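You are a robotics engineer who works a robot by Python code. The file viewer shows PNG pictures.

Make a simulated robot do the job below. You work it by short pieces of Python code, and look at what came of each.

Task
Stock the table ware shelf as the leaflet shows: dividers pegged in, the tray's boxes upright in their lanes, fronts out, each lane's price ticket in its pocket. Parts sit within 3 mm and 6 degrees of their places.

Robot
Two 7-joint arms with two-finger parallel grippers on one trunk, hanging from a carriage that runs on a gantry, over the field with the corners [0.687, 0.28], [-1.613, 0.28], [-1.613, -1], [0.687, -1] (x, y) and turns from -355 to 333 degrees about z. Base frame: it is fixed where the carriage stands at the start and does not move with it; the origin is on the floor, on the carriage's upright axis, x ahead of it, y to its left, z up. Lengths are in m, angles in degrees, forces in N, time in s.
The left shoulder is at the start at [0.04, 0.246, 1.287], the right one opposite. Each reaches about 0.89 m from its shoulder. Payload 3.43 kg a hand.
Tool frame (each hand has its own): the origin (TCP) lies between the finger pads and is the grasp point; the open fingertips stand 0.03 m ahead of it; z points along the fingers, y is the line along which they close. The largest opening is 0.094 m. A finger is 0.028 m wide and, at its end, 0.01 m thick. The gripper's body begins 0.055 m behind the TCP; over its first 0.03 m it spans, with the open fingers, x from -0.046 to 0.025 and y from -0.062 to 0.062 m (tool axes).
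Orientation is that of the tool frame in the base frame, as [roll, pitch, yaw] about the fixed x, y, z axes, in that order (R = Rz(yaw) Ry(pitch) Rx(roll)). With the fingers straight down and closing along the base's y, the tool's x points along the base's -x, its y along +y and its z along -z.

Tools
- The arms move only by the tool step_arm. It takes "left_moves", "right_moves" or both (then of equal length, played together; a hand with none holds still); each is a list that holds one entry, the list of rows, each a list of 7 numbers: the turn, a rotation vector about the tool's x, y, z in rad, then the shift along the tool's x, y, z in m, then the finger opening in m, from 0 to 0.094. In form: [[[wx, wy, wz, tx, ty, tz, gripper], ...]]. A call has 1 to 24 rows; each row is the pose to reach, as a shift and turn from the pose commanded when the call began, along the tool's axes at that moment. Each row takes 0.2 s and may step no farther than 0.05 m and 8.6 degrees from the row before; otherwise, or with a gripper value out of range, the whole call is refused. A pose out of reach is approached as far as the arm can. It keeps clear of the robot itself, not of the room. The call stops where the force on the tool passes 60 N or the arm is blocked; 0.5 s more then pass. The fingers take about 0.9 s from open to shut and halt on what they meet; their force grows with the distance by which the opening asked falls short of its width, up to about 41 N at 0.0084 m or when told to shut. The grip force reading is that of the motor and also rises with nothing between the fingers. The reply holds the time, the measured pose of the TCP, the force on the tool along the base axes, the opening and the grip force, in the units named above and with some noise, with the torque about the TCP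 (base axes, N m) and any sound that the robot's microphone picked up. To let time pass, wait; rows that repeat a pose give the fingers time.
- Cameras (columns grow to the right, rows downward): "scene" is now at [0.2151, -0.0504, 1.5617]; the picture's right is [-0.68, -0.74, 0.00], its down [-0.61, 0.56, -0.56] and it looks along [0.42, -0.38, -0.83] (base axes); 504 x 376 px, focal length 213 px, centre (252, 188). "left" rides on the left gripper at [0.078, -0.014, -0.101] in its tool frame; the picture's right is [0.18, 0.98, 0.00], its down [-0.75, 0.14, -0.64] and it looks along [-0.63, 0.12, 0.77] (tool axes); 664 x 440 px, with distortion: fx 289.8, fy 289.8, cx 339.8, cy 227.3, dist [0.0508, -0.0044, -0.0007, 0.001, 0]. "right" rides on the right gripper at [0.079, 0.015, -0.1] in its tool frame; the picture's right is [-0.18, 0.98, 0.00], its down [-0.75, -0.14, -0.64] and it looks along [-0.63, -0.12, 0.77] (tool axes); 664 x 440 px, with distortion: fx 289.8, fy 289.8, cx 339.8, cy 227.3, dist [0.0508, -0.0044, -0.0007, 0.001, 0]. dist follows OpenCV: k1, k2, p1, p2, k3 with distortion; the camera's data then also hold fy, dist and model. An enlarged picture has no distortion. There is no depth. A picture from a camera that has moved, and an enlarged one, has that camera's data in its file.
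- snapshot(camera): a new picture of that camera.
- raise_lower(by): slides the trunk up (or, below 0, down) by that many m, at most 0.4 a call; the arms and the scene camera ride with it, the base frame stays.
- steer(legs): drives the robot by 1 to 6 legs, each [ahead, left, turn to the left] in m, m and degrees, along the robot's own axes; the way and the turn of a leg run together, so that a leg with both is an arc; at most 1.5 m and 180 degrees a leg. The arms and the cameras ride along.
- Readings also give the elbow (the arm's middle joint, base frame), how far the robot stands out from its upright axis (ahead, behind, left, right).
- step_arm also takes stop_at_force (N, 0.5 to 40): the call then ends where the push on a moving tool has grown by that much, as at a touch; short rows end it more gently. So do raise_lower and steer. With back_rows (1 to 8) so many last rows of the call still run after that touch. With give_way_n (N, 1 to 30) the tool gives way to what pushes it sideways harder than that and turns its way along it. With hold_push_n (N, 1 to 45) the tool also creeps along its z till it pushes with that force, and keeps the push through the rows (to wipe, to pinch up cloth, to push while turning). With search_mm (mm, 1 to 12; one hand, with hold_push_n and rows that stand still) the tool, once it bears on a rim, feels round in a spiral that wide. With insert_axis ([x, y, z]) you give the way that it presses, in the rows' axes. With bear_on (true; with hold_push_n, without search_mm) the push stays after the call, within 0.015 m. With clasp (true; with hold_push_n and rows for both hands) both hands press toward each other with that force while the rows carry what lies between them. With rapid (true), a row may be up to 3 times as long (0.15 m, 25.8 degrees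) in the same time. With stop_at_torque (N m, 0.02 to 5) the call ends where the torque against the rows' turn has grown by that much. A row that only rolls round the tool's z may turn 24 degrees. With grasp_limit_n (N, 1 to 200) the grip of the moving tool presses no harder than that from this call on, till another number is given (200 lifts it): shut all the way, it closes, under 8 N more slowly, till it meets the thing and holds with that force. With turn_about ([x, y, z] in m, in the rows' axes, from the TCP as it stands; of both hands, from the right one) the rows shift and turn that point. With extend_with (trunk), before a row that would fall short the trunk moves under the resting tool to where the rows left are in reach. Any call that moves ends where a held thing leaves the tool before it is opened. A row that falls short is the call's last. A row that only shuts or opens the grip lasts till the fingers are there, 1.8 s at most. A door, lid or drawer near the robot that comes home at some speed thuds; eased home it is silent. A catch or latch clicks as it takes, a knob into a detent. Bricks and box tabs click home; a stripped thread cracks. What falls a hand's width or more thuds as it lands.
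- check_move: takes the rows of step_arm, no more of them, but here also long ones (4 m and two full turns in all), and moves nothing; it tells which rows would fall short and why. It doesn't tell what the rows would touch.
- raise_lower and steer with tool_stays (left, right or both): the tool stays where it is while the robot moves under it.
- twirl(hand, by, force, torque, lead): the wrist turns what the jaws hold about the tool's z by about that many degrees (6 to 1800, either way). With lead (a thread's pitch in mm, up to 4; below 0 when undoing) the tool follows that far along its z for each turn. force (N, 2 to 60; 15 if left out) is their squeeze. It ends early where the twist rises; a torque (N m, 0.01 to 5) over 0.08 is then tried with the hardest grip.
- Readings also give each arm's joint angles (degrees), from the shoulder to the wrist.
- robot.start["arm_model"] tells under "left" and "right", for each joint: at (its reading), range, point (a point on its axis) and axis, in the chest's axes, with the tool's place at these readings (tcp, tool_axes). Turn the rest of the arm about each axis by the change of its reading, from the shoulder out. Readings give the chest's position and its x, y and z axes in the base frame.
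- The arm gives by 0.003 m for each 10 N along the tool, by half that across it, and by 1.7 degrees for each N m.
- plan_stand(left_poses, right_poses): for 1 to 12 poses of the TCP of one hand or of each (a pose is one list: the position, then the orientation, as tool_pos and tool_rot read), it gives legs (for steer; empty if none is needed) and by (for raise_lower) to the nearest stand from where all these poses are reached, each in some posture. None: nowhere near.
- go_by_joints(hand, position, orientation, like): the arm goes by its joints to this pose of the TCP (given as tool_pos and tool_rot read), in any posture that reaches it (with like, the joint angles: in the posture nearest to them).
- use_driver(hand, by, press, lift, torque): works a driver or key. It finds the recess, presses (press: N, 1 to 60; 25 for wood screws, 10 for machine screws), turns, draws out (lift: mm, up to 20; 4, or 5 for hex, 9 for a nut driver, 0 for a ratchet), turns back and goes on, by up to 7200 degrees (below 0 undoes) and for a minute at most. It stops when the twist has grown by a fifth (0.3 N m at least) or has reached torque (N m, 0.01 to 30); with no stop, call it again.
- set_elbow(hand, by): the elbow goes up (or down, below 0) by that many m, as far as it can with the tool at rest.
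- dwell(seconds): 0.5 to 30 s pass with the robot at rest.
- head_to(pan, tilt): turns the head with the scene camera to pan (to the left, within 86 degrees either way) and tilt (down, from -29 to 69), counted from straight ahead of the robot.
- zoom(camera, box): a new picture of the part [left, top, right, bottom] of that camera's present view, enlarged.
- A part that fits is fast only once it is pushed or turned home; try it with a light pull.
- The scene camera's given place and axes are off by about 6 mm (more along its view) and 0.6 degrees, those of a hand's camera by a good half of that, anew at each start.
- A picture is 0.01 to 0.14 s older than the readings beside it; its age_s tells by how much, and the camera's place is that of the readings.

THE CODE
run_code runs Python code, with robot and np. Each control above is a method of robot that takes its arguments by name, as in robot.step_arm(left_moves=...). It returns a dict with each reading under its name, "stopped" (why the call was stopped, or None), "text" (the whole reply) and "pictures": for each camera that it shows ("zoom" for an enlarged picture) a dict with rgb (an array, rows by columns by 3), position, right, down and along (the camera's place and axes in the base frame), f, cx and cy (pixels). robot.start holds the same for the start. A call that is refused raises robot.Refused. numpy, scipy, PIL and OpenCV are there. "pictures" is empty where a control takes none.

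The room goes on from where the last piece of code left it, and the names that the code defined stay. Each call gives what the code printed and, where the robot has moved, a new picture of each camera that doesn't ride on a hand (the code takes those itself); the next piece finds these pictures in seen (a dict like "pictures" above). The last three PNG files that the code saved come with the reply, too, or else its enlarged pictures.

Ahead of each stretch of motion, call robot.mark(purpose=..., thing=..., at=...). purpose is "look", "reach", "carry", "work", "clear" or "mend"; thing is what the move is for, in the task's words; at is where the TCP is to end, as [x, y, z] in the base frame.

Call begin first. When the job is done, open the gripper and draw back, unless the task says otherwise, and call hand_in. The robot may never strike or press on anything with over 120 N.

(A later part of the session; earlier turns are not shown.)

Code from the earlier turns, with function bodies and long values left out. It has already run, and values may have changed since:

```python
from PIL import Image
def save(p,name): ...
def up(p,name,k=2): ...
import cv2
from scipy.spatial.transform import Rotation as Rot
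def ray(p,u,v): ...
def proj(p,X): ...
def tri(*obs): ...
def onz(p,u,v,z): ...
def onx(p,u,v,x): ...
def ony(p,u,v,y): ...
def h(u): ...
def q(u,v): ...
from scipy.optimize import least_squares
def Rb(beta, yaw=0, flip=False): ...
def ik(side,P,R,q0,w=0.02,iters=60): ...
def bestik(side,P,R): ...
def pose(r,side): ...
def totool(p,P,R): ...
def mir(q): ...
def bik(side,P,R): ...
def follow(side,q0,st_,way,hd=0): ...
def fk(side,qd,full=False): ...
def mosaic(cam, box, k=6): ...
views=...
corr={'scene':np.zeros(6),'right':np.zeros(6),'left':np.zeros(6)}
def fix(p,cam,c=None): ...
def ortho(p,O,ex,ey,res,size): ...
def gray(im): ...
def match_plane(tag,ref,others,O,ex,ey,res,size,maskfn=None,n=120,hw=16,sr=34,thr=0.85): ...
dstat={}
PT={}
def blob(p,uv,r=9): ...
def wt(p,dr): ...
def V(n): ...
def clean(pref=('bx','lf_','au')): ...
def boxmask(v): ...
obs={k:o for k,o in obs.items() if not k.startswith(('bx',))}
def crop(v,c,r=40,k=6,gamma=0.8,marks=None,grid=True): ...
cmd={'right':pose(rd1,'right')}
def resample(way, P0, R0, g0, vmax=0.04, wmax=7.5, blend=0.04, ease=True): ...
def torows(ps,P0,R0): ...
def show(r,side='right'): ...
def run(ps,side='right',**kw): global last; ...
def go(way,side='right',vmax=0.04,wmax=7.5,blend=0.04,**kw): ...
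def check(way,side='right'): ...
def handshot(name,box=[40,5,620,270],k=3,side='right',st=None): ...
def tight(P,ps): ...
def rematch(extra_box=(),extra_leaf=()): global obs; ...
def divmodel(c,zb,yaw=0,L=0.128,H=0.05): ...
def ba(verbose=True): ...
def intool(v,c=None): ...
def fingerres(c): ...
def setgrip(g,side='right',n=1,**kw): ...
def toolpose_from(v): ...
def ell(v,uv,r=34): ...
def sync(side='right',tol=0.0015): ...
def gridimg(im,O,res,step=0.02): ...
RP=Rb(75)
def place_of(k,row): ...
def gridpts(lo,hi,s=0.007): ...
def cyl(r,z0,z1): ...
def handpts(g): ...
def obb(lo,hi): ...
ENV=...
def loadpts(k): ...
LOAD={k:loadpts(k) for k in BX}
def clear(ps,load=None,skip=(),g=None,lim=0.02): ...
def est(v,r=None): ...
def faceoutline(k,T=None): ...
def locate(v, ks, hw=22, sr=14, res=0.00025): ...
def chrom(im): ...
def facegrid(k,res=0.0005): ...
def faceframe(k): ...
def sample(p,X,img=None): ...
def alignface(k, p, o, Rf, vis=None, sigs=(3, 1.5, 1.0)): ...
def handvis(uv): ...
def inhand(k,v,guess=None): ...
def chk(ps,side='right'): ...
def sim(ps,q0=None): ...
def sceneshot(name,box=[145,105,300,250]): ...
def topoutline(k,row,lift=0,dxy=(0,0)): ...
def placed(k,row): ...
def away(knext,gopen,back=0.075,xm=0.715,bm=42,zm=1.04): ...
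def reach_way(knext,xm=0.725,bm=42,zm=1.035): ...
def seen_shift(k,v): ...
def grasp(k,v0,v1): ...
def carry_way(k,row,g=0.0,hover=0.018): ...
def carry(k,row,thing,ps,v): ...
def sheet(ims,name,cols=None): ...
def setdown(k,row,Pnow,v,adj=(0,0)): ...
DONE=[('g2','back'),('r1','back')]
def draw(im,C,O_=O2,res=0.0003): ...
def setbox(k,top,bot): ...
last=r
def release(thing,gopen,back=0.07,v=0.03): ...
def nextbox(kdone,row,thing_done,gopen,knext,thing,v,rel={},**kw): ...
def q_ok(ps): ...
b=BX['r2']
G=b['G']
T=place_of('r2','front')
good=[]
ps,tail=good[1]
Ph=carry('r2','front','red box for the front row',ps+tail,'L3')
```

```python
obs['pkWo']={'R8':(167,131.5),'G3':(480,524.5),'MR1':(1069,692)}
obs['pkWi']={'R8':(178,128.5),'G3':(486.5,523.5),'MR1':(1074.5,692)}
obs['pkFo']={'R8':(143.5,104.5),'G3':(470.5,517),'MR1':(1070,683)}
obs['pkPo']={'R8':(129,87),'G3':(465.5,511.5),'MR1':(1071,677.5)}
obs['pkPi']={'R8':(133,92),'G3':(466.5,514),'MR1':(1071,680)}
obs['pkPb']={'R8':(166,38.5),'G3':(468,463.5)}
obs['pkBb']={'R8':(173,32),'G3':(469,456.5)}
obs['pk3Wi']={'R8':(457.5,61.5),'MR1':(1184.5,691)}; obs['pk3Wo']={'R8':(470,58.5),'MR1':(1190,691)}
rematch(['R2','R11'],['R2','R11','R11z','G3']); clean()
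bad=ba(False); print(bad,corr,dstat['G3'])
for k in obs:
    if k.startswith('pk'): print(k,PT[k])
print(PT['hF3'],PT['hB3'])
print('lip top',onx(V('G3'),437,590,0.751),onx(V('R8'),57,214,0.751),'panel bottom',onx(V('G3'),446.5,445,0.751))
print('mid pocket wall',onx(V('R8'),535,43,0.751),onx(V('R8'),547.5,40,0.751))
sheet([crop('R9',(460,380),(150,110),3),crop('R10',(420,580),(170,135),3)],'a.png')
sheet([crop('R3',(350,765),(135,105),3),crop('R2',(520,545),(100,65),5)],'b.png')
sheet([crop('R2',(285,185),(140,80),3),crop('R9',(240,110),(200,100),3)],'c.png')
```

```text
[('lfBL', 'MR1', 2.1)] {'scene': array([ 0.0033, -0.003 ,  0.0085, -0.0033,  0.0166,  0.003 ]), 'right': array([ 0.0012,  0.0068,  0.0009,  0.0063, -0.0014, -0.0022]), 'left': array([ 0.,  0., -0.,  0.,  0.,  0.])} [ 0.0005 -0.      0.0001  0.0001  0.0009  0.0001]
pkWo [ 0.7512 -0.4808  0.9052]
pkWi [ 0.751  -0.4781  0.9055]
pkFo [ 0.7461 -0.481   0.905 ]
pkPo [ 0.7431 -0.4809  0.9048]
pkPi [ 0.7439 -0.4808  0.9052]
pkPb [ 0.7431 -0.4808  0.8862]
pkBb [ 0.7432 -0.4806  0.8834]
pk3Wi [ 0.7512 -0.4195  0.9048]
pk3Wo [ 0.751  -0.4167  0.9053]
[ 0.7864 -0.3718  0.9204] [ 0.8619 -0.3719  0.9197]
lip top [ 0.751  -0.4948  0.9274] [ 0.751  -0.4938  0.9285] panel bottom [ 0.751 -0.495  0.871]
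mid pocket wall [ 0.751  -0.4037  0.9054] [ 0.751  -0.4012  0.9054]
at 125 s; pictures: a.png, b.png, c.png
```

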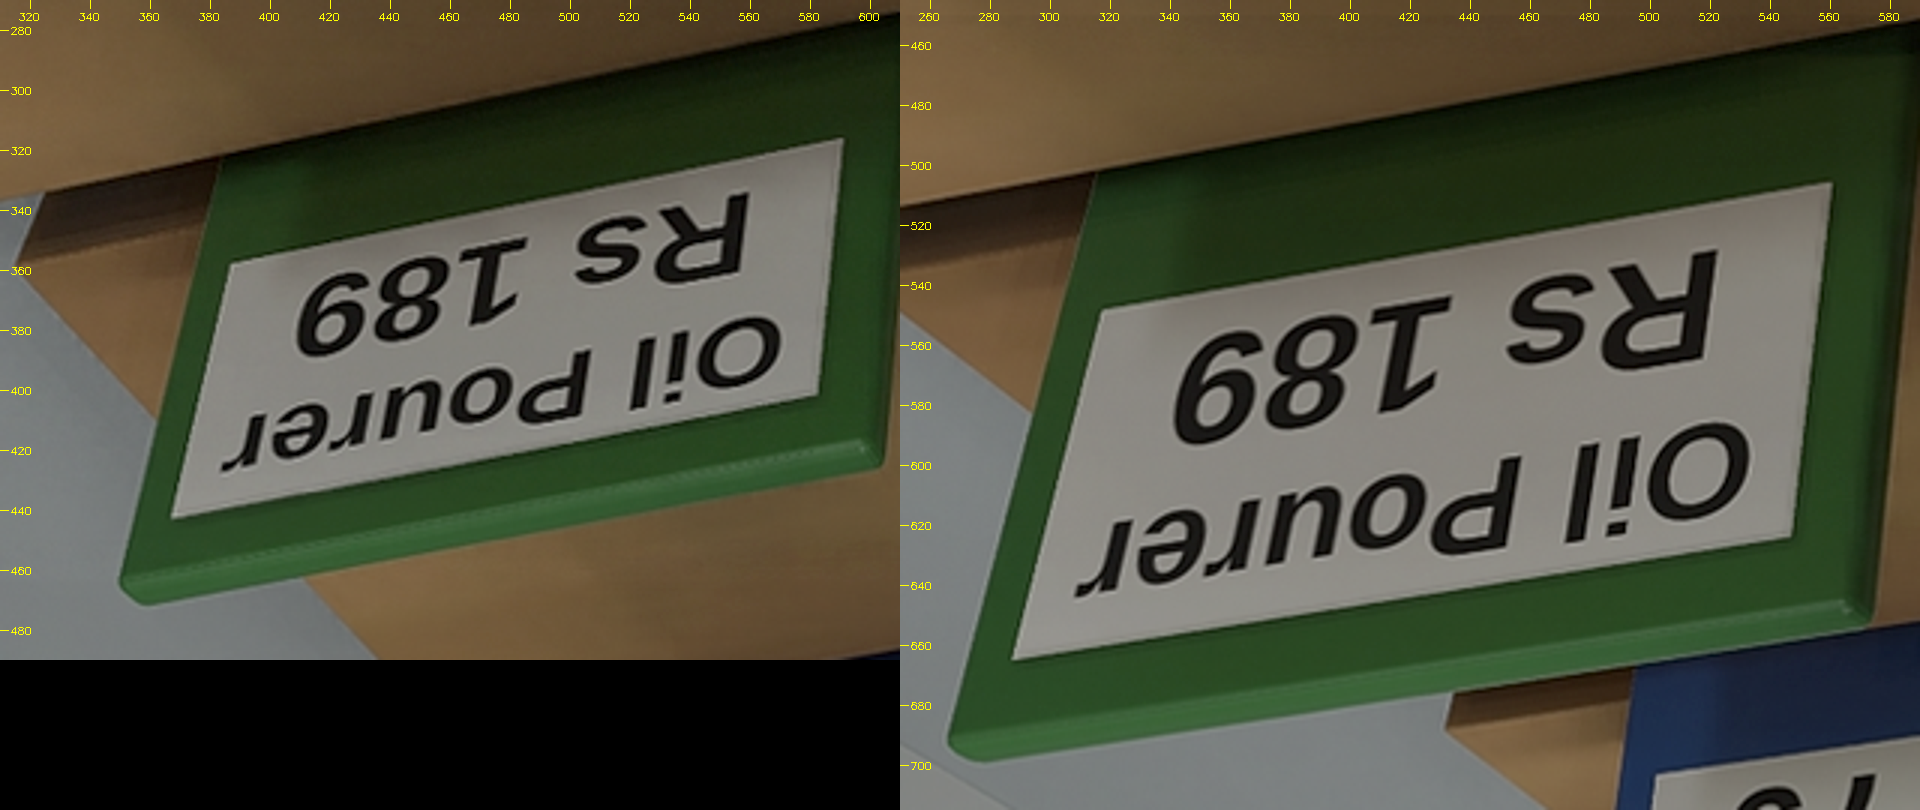

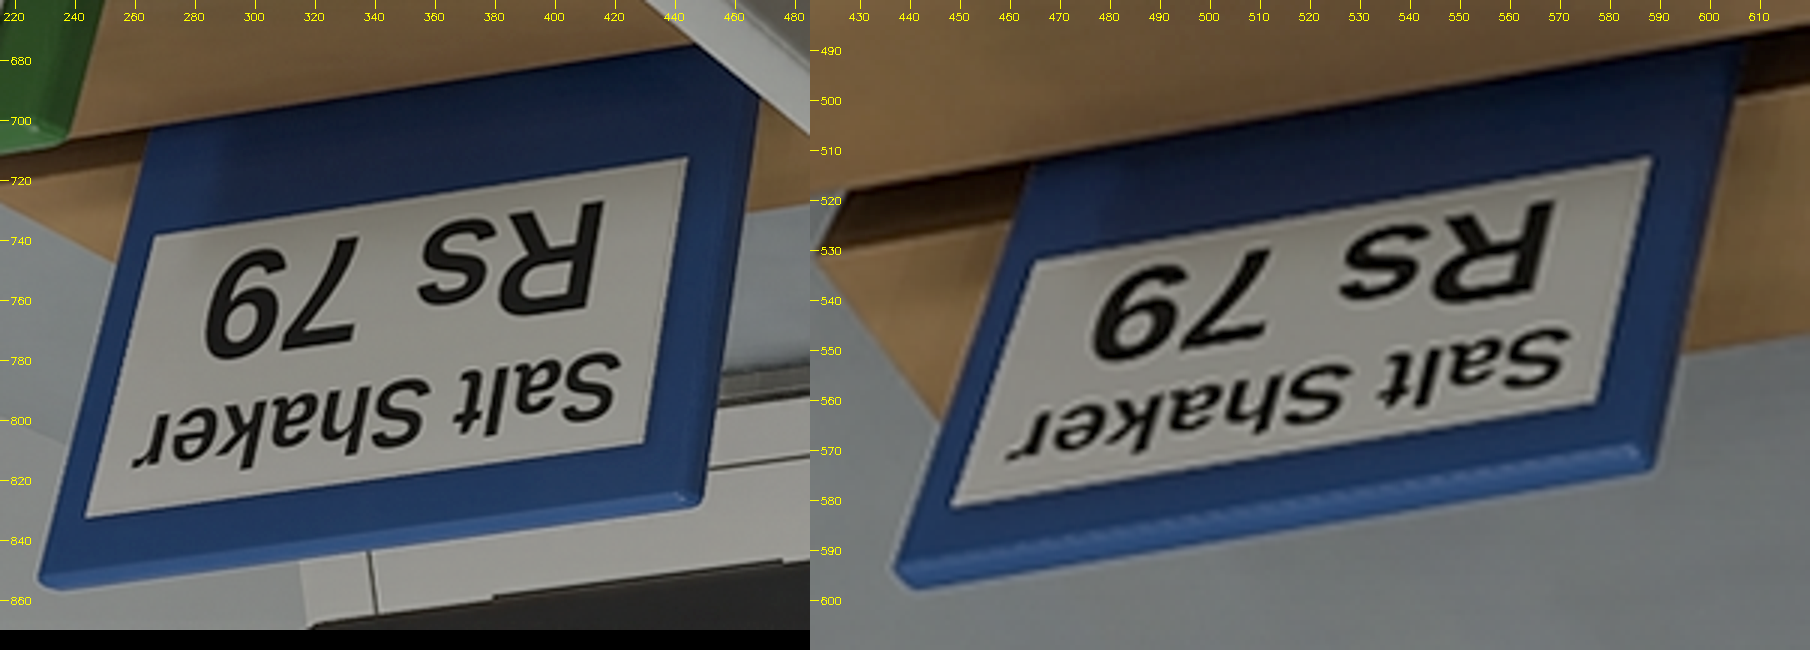

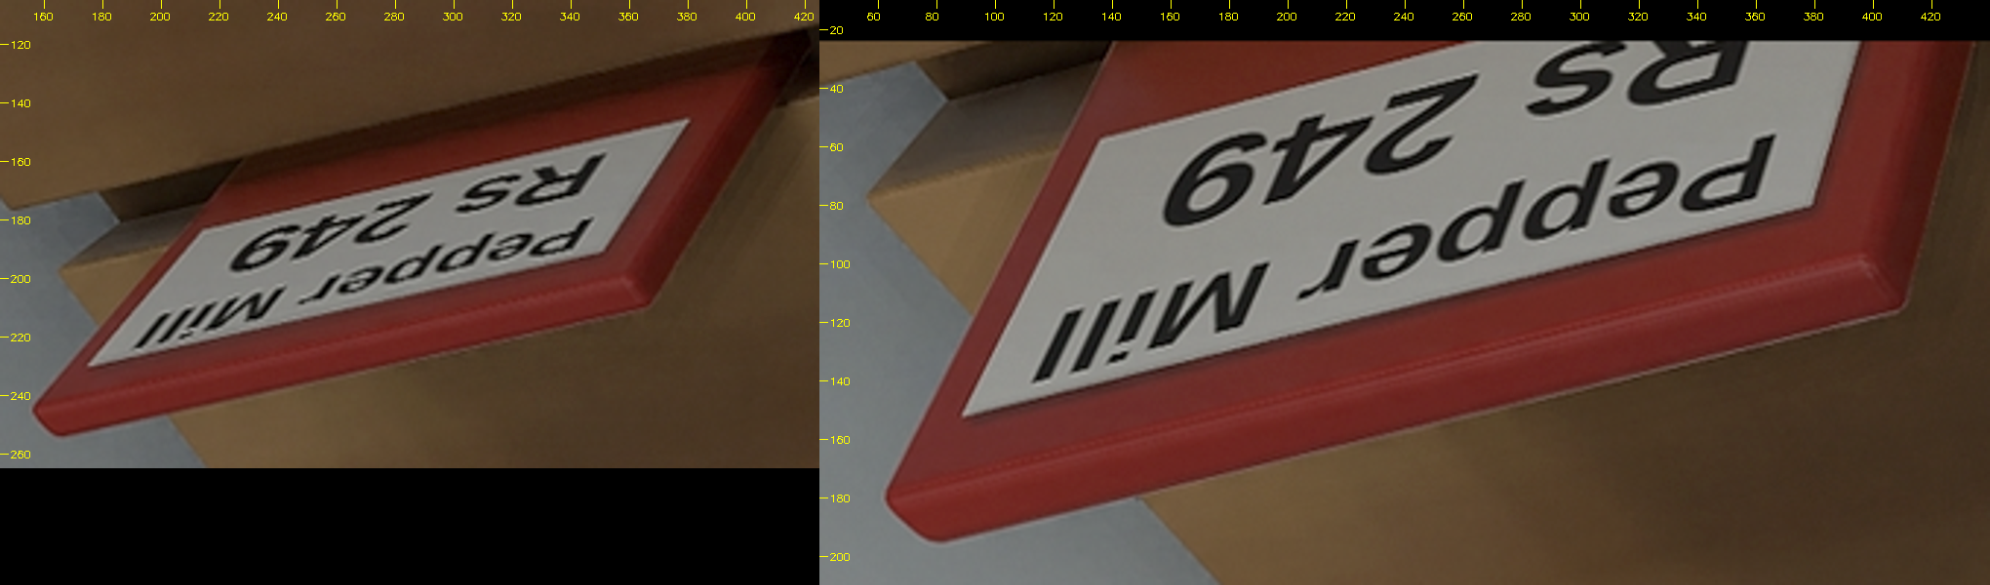

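```python
def quadfit(p,C,w=5):
    g=cv2.GaussianBlur(np.asarray(p['rgb']).astype(np.float32).min(2),(0,0),0.8); C=np.array(C,float); cen=C.mean(0); lines=[]
    for i in range(4):
        a,b_=C[i],C[(i+1)%4]; t=(b_-a)/np.linalg.norm(b_-a); n=np.array([t[1],-t[0]]); n*=np.sign(n@(a-cen)); pts=[]
        for s in np.linspace(.12,.88,25):
            rr=np.arange(-w,w,.2); xy=a+(b_-a)*s+rr[:,None]*n-.5
            v=cv2.remap(g,xy[None,:,0].astype(np.float32),xy[None,:,1].astype(np.float32),cv2.INTER_LINEAR)[0]
            d=-np.gradient(cv2.GaussianBlur(v[None],(0,0),2)[0]); pts.append(xy[np.argmax(d)]+.5)
        vx,vy,x0,y0=cv2.fitLine(np.float32(pts),cv2.DIST_HUBER,0.3,.01,.01).ravel(); lines.append(np.cross([x0,y0,1],[x0+vx,y0+vy,1]))
    out=[np.cross(lines[i-1],lines[i]) for i in range(4)]; return np.array([o[:2]/o[2] for o in out])
# corner order: bottom -y, bottom +y, top +y, top -y
lab={'g':{'R9':[(386.5,357.5),(591,316),(583,401.5),(367,443)],'R10':[(317,548),(561,505.5),(547,623.5),(287.5,665)],'R2':[(358,386),(501,359),(489,410),(335,436)],'R11':[(338,81),(489,46),(477,101),(315,137)]},
'b':{'R3':[(266,738.5),(444.5,712),(429.5,807.5),(243,832.5)],'R2':[(465,532),(588.5,511),(577,560.5),(448,581)],'R11':[(461,285),(599,257),(592,313),(447,339)]},
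'r':{'R2':[(214,183.5),(381,146),(352,190.5),(175,230.5)],'R9':[(135,57),(409,-5),(380,80),(88.5,152.5)]}}
for t,d in lab.items():
    for v,C in d.items():
        Q=quadfit(views[v][0],C,4) if not(t=='r' and v=='R9') else np.array(C,float)
        for i in range(4):
            if t=='r' and v=='R9' and i==1: continue
            obs.setdefault(f'tk{t}{i}',{})[v]=Q[i]
obs['tkr1']['R10']=(302,167.5); obs['tkr2']['R10']=(253,314)
print(ba(False))
for t in 'bgr':
    print(t,np.array([PT[f'tk{t}{i}'] for i in range(4)]))
xg=np.mean([PT[f'tkg{i}'][0] for i in range(4)])
print('g outline',[onx(V('R10'),*uv,xg+0.0005) for uv in[(266,689),(568,643),(315,503)]],'slot',[onz(V('R10'),*uv,0.8159) for uv in[(315,503),(433,688)]],[onz(V('R9'),*uv,0.8159) for uv in[(325,334),(315,358)]])
```

```text
[('lfBL', 'MR1', 2.1), ('tkg0', 'R2', 3.3), ('tkg3', 'R2', 2.5), ('tkg0', 'R9', 4.8), ('tkg3', 'R9', 2.7), ('tkg0', 'R10', 4.4), ('tkg0', 'R11', 16.7), ('tkg3', 'R11', 8.8)]
b [[ 0.6312 -0.907   0.8252]
 [ 0.6312 -0.8589  0.8252]
 [ 0.6336 -0.859   0.8491]
 [ 0.6336 -0.9071  0.8491]]
g [[ 0.5692 -0.9035  0.8284]
 [ 0.571  -0.8588  0.8257]
 [ 0.5735 -0.8589  0.8494]
 [ 0.5721 -0.9047  0.8509]]
r [[ 0.5109 -0.9062  0.8264]
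 [ 0.5106 -0.858   0.8273]
 [ 0.5131 -0.858   0.8507]
 [ 0.5132 -0.9059  0.8504]]
g outline [array([ 0.5719, -0.9075,  0.8551]), array([ 0.5719, -0.8535,  0.8551]), array([ 0.5719, -0.9121,  0.8128])] slot [array([ 0.5692, -0.9088,  0.8159]), array([ 0.6342, -0.9295,  0.8159])] [array([ 0.5687, -0.9228,  0.8159]), array([ 0.5739, -0.9296,  0.8159])]
at 125 s; pictures: none, as the robot has not moved
```

```python
for i in (0,3): obs[f'tkg{i}'].pop('R11')
ba(False)
TK={}
for t in 'bgr':
    Q=np.array([PT[f'tk{t}{i}'] for i in range(4)]); u=(Q[2]+Q[3]-Q[0]-Q[1]); u/=np.linalg.norm(u); print(t,Q.mean(0),'lean',np.degrees(np.arctan2(u[0],u[2])).round(1),'yaw',np.degrees(np.arctan2(-(Q[1]+Q[2]-Q[0]-Q[3])[0],(Q[1]+Q[2]-Q[0]-Q[3])[1])).round(1))
    TK[t]=Q.mean(0)
LEAN=5.7; RT=Rot.from_euler('y',LEAN,degrees=True).as_matrix()      # ticket frame in the rack: x back, y left, z up
RK=Rb(20); RI=Rb(20+LEAN)
# ticket frame origin: middle of the top edge; label centre is at (-0.0017,0,-0.018)
LABC=np.array([-0.0017,0,-0.018]); TCPT=np.array([-0.0181,0,-0.013+0.0036+0.021])
def tgrasp(t): return TK[t]+RT@(TCPT-LABC)
print([tgrasp(t) for t in 'bgr'])
placed('r2','front'); DONE.append(('r2','front'))
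ENV['rack']=obb((.486,-.93,.8),(.656,-.715,.816)); ENV['pockets']=obb((.743,-.481,.883),(.751,-.264,.905))
for t in 'bgr': ENV['t'+t]=(TK[t]+RT@(np.array([0,0,-.025])-LABC),RT,np.array([.0015,.028,.025]))
TLOAD=(gridpts((-.0015,-.028,-.05),(.0015,.028,0),0.003)-TCPT)@RI
P,R=cmd['right']; E=np.array([P[0]-0.062,P[1],P[2]+0.012])
assert chk([(P,R,.065)]+resample([(E,R,.065)],P,R,.065,vmax=0.018,blend=0.02))
release('red box in the front row',0.065,back=0.062,v=0.018)
G=tgrasp('b'); P,R=cmd['right']
ps=resample([([0.66,-0.56,1.02],Rb(55),.07),([0.615,-0.83,0.96],Rb(25),.072),(G+[-0.008,0,0.04],RK,.072)],P,R,.065,vmax=0.04,blend=0.04)
o=clear(ps); ok=chk(ps+[(G,RK,.07),(G+[0,0,.04],RK,.07)])
if ok and all(x[0]>0.008 for x in o.values()):
    robot.mark(purpose='reach',thing='blue price ticket',at=list(map(float,G)))
    run(ps); m=handshot('T1',[40,0,640,300],3); print('pre minus plan',((est('T1')[0]-ps[-1][0])*1000).round(1)); save(m,'r.png')
    sceneshot('ST1'); sheet([crop('ST1',(390,500),(300,290),3,marks=[topoutline(k,r_) for k,r_ in DONE])],'a.png')
```

```text
b [ 0.6323 -0.8829  0.8372] lean 5.7 yaw 0.0
g [ 0.5723 -0.8828  0.8375] lean 5.6 yaw -0.2
r [ 0.512  -0.8823  0.8384] lean 5.5 yaw 0.1
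[array([ 0.619 , -0.8829,  0.8683]), array([ 0.5589, -0.8828,  0.8686]), array([ 0.4986, -0.8823,  0.8695])]
    6 every row is in reach
t 126.7 stop None P [ 0.7156 -0.4486  1.0387] beta 74.8 yaw 0.0 roll -0.2 F [-0.2, 0.1, 0.3] T [0.0, -0.01, -0.04] gap 0.0654 0.0 q [ -6  40 -28 116  36 -35  26] el [ 0.26 -0.66  1.1 ]
    ["right joints allow a turn about the tool's z of: [180.0, -220.0]"]
   clear 13 {('hand', 'r2'): (0.0198, 0)}
    15 every row is in reach
t 130.0 stop None P [ 0.6094 -0.885   0.9097] beta 20.1 yaw -0.1 roll -0.2 F [1.0, -0.8, -0.2] T [0.0, -0.03, -0.02] gap 0.0715 0.1 q [-20  78  -5  68 -42   4  76] el [ 0.28 -0.79  1.3 ]
    ["right joints allow a turn about the tool's z of: [360.0, -260.0]"]
pre minus plan [-2.  -2.4  1.6]
   scene ST1 118 [ 0.1  0.3  0.1 -0.   0.1  0.2] res px 0.03
at 130 s; pictures: scene, r.png, a.png
```

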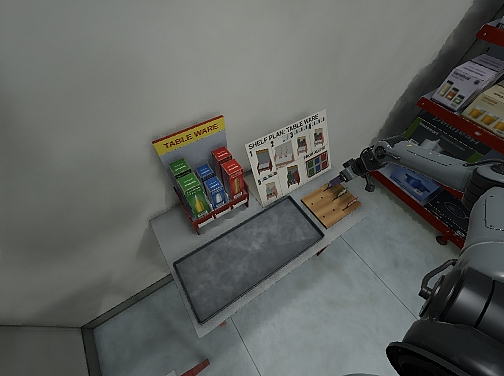

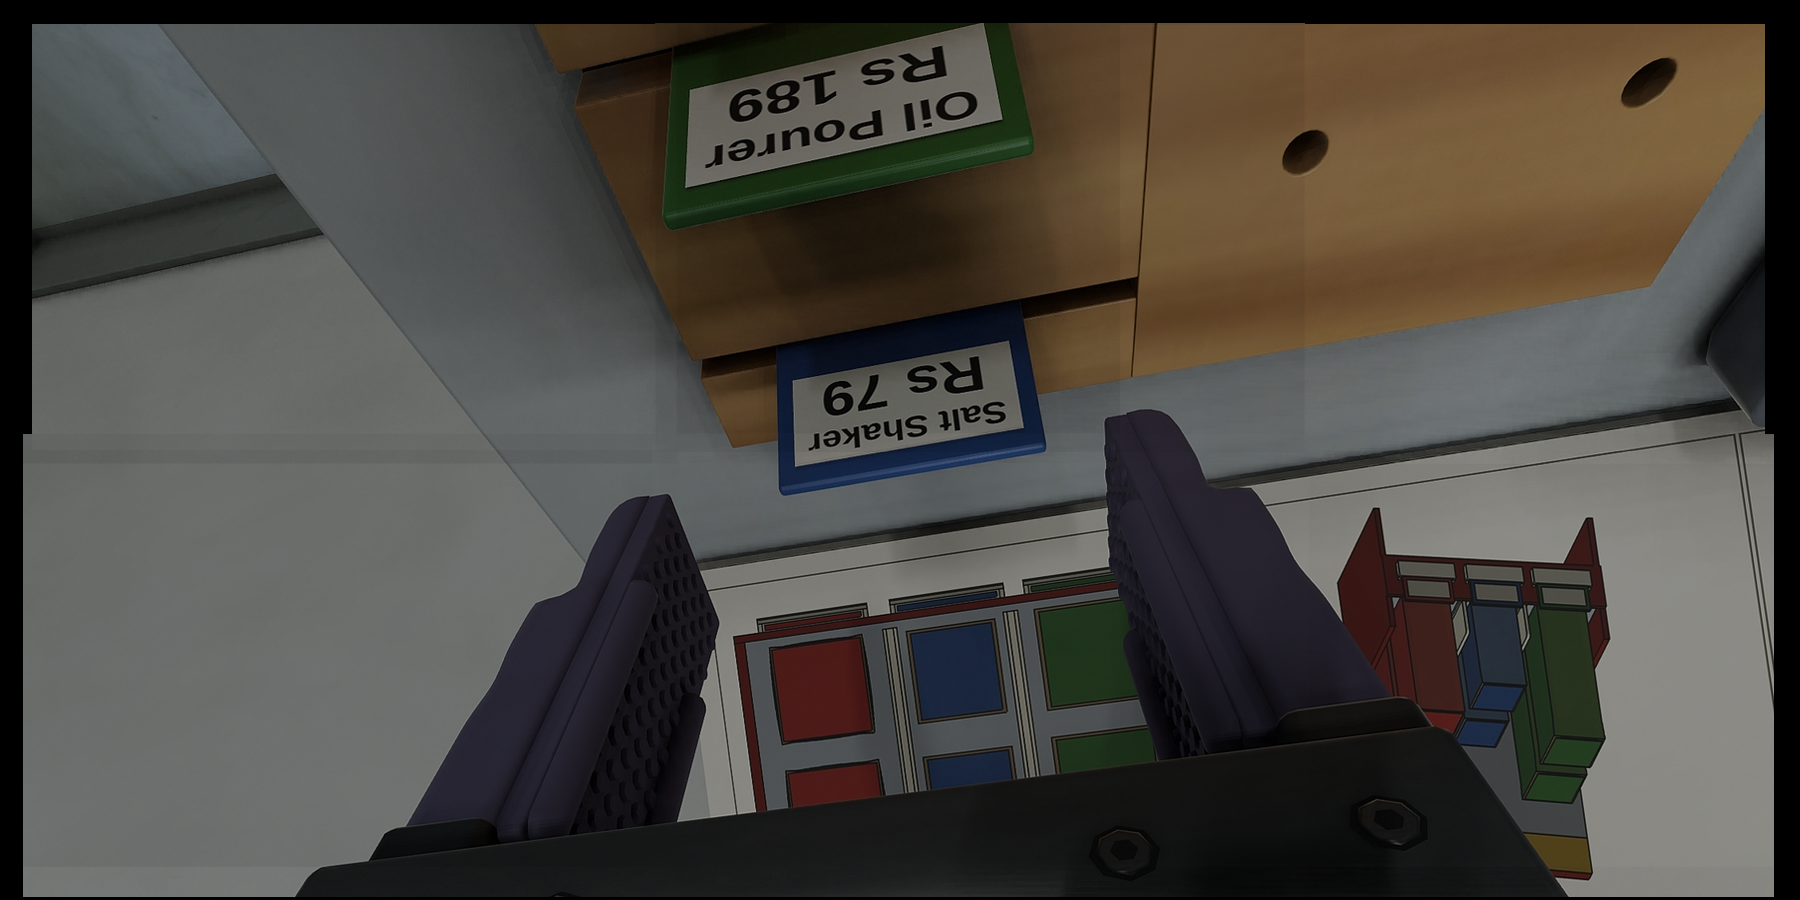

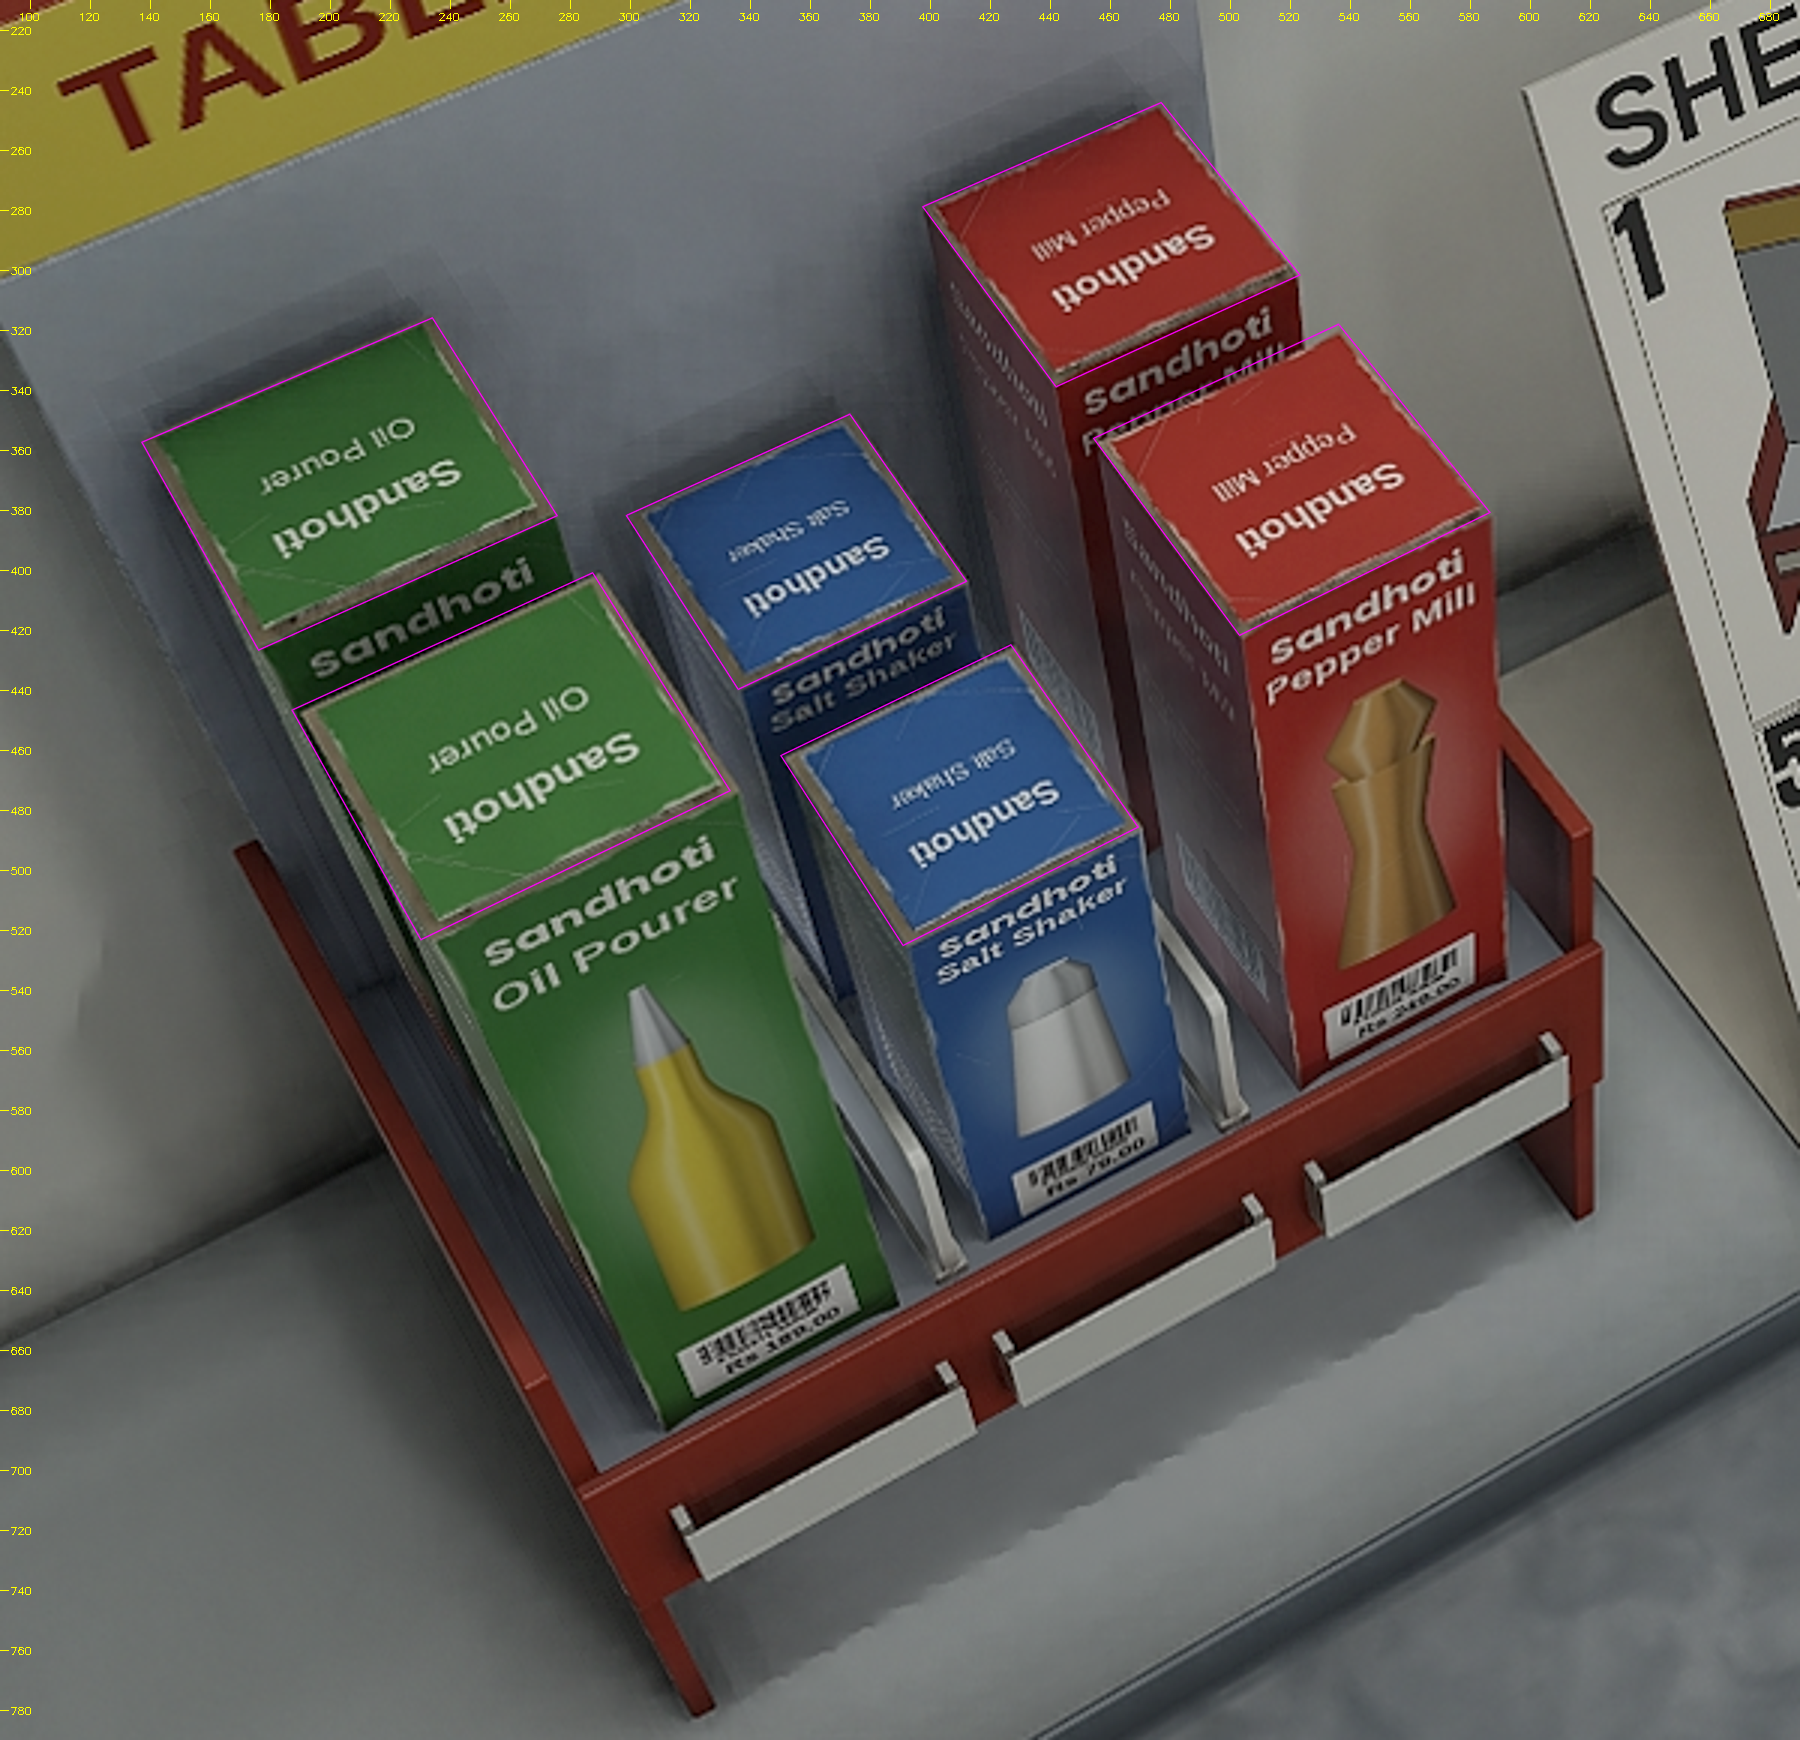

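```python
LQ=np.array([(0,-.02405,-.012),(0,.02405,-.012),(0,.02405,.012),(0,-.02405,.012)])+LABC
def tickpose(v,o,Rt_,w=12,C=None,rotprior=None):
    # ticket frame (origin o, axes Rt_) in the tool frame, refined on the label's corners
    p=intool(v); Q=proj(p,LQ@Rt_.T+o) if C is None else np.array(C,float)
    for ww in (w,5,3): Q=quadfit(p,Q,ww)
    def tf(x): R2=Rt_@Rot.from_rotvec(x[3:]).as_matrix(); return o+Rt_@(LABC+x[:3])-R2@LABC,R2
    def f(x):
        o2,R2=tf(x); return np.r_[(proj(p,LQ@R2.T+o2)-Q).ravel()/0.3,x[3:]/np.radians(rotprior or 20)]
    s=least_squares(f,np.zeros(6),x_scale=1e-3); o2,R2=tf(s.x)
    print('   TCP in ticket frame mm',(R2.T@-o2*1000).round(1),'ticket turn vs nominal grip',Rot.from_matrix(RI@R2).as_rotvec(degrees=True).round(2),'res px',np.abs(f(s.x)[:8]*.3).max().round(2))
    return o2,R2
def tick_world_guess(t,v):
    P,R=toolpose_from(v); return R.T@(TK[t]-RT@LABC-P),R.T@RT
o,Rt_=tickpose('T1',*tick_world_guess('b','T1'),C=[(792,380),(1010,341),(1024,428),(795,467)],rotprior=0.5)
Pt=TK['b']-RT@LABC-pose(last,'right')[1]@o; print('tool by the ticket',Pt,'est',est('T1')[0])
cmd['right']=(Pt,cmd['right'][1])
r=go([(G+[-0.002,0,0.018],RK,.07),(G,RK,.068)],vmax=0.018,blend=0.012)
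m=handshot('T2',[40,0,640,300],3)
NOMT=(RI.T@-TCPT,RI.T)
o,Rt_=tickpose('T2',*NOMT,w=14,rotprior=0.5); print(TCPT*1000)
Image.fromarray(crop('T2',(900,520),(400,260),2)).save('a.png')
```

```text
TCP in ticket frame mm [-32.5  -1.7  51.9] ticket turn vs nominal grip [0.23 0.03 0.1 ] res px 0.18
tool by the ticket [ 0.6086 -0.8847  0.9099] est [ 0.6089 -0.8853  0.9099]
t 131.4 stop None P [ 0.6197 -0.8823  0.8684] beta 20.1 yaw -0.1 roll -0.2 F [-0.2, 0.2, -0.5] T [-0.02, 0.02, 0.0] gap 0.0683 0.1 q [ -3  70 -16  57 -45   1  67] el [ 0.3  -0.77  1.25]
    ["right joints allow a turn about the tool's z of: [360.0, -260.0]"]
   TCP in ticket frame mm [-18.1   0.7  11.3] ticket turn vs nominal grip [0.17 0.2  0.15] res px 0.07
[-18.1   0.   11.6]
at 131 s; pictures: scene, a.png
```

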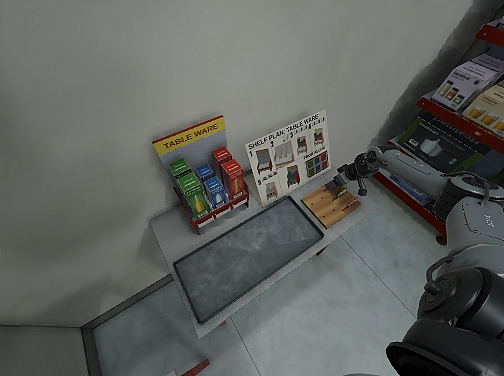

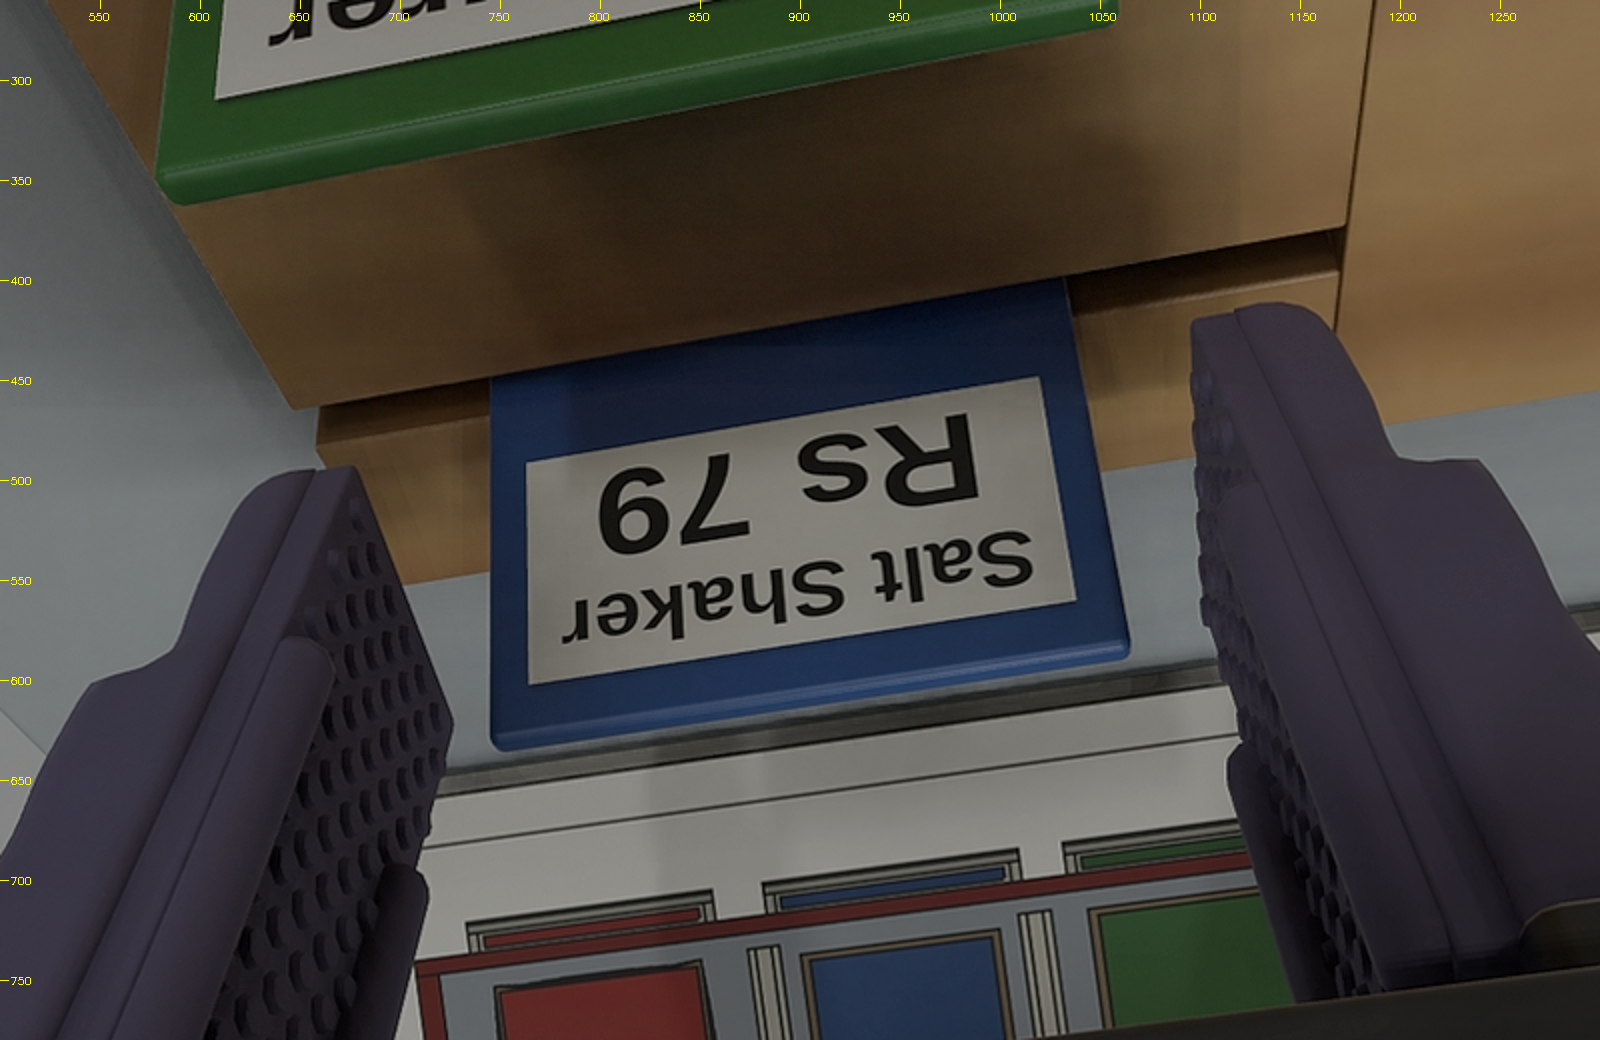

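```python
r=setgrip(0.0,grasp_limit_n=12)
m=handshot('T3',[40,0,640,300],3)
HT=tickpose('T3',*NOMT,w=14)
Image.fromarray(crop('T3',(900,520),(400,260),2)).save('a.png')
```

```text
t 132.8 stop None P [ 0.6199 -0.8822  0.8684] beta 20.1 yaw -0.1 roll -0.2 F [0.2, 0.2, 0.6] T [-0.03, 0.04, -0.02] gap 0.0555 8.2 q [ -3  70 -16  57 -45   1  67] el [ 0.3  -0.77  1.25]
    ["right joints allow a turn about the tool's z of: [360.0, -260.0]"]
   TCP in ticket frame mm [-23.1   0.1   9.2] ticket turn vs nominal grip [0.23 6.39 0.26] res px 0.06
at 133 s; pictures: scene, a.png
```

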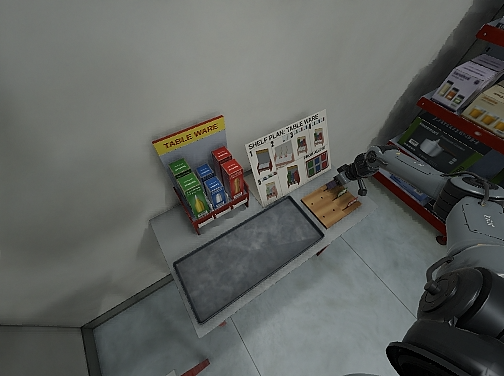

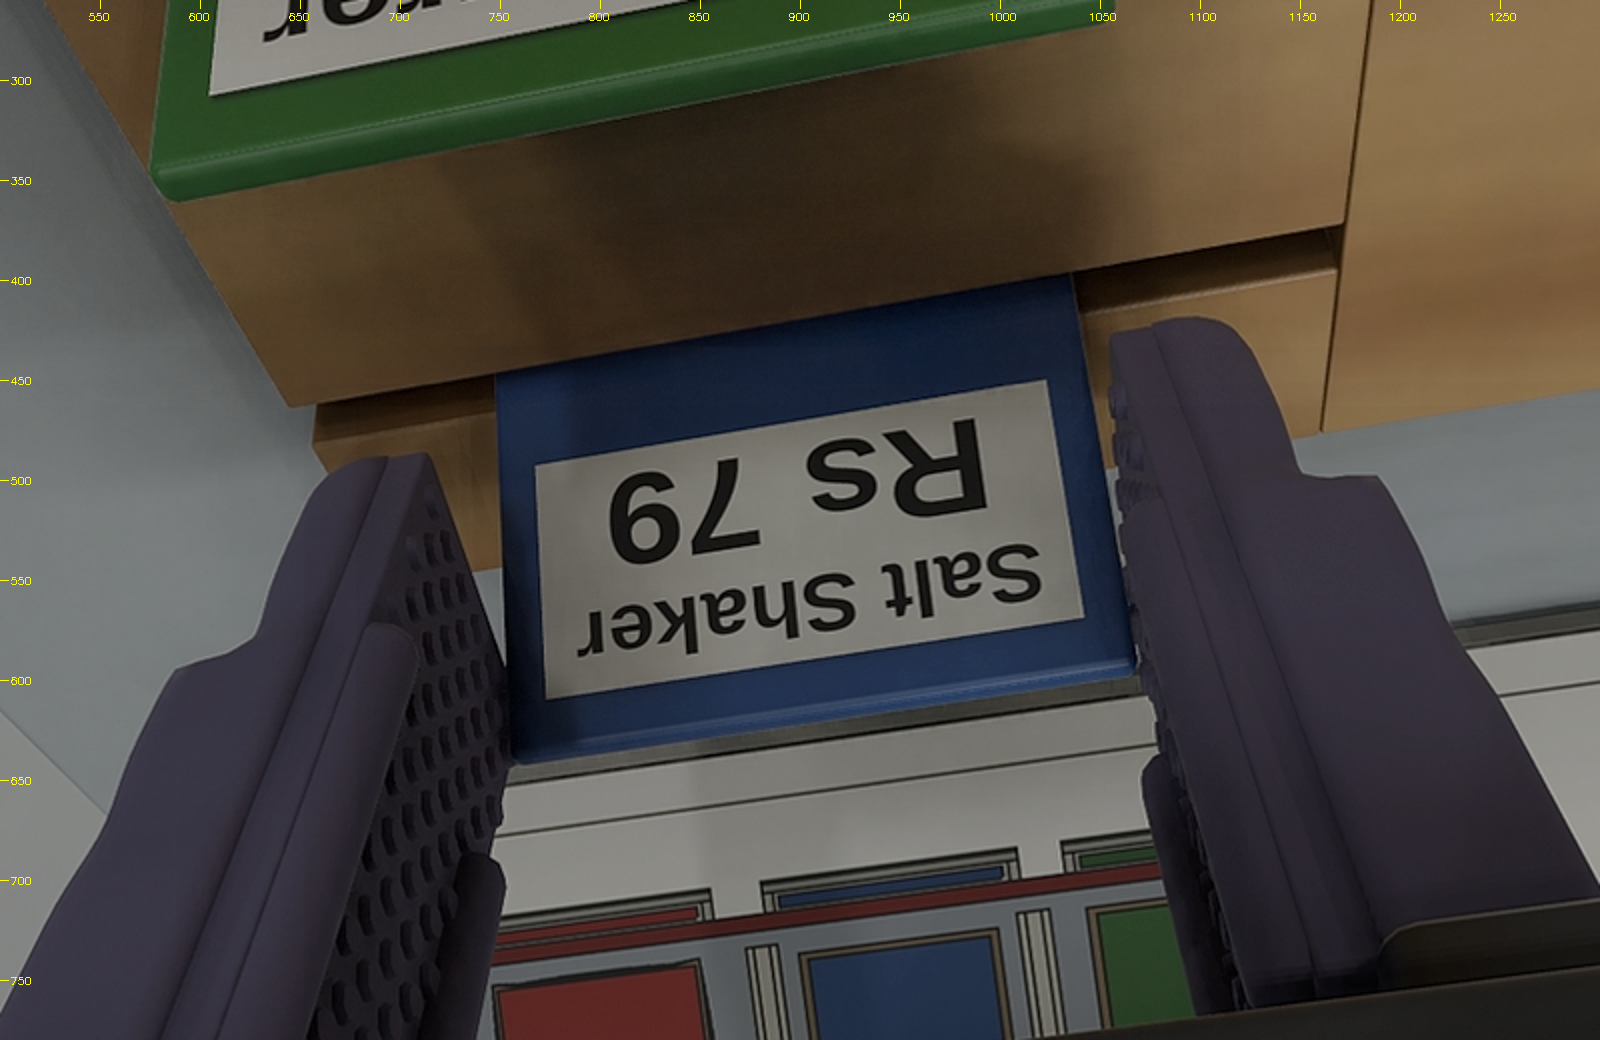

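```python
def about(P,R,c,deg,shift=(0,0,0)):
    Q=Rot.from_euler('y',-deg,degrees=True).as_matrix(); return c+Q@(P-c)+shift,Q@R
P,R=cmd['right']; bot=P+R@(HT[0]+HT[1]@[0,0,-0.05]); print('bottom',bot,'lean',Rot.from_matrix(R@HT[1]).as_rotvec(degrees=True))
robot.mark(purpose='carry',thing='blue price ticket',at=[0.726,-0.3717,0.955])
P2,R2=about(P,R,bot,11.0,(0.0008,0,0.004))
r=go([(P2,R2,0.0)],vmax=0.006,wmax=3,blend=0,stop_at_force=6)
m=handshot('T4',[40,0,640,300],3)
HT2=tickpose('T4',*HT,w=12)
Image.fromarray(crop('T4',(900,520),(400,260),2)).save('a.png')
```

```text
bottom [ 0.6291 -0.8827  0.8056] lean [ 0.2388 12.0911  0.246 ]
t 134.1 stop None P [ 0.6098 -0.8822  0.8688] beta 31.0 yaw 0.0 roll -0.0 F [1.6, -0.3, 0.3] T [0.02, 0.04, 0.0] gap 0.0556 8.4 q [-26  71  -2  66 -27   6  71] el [ 0.26 -0.78  1.26]
    ["right joints allow a turn about the tool's z of: [360.0, -260.0]"]
   TCP in ticket frame mm [-23.    0.2   9.3] ticket turn vs nominal grip [0.27 6.33 0.33] res px 0.06
at 134 s; pictures: scene, a.png
```

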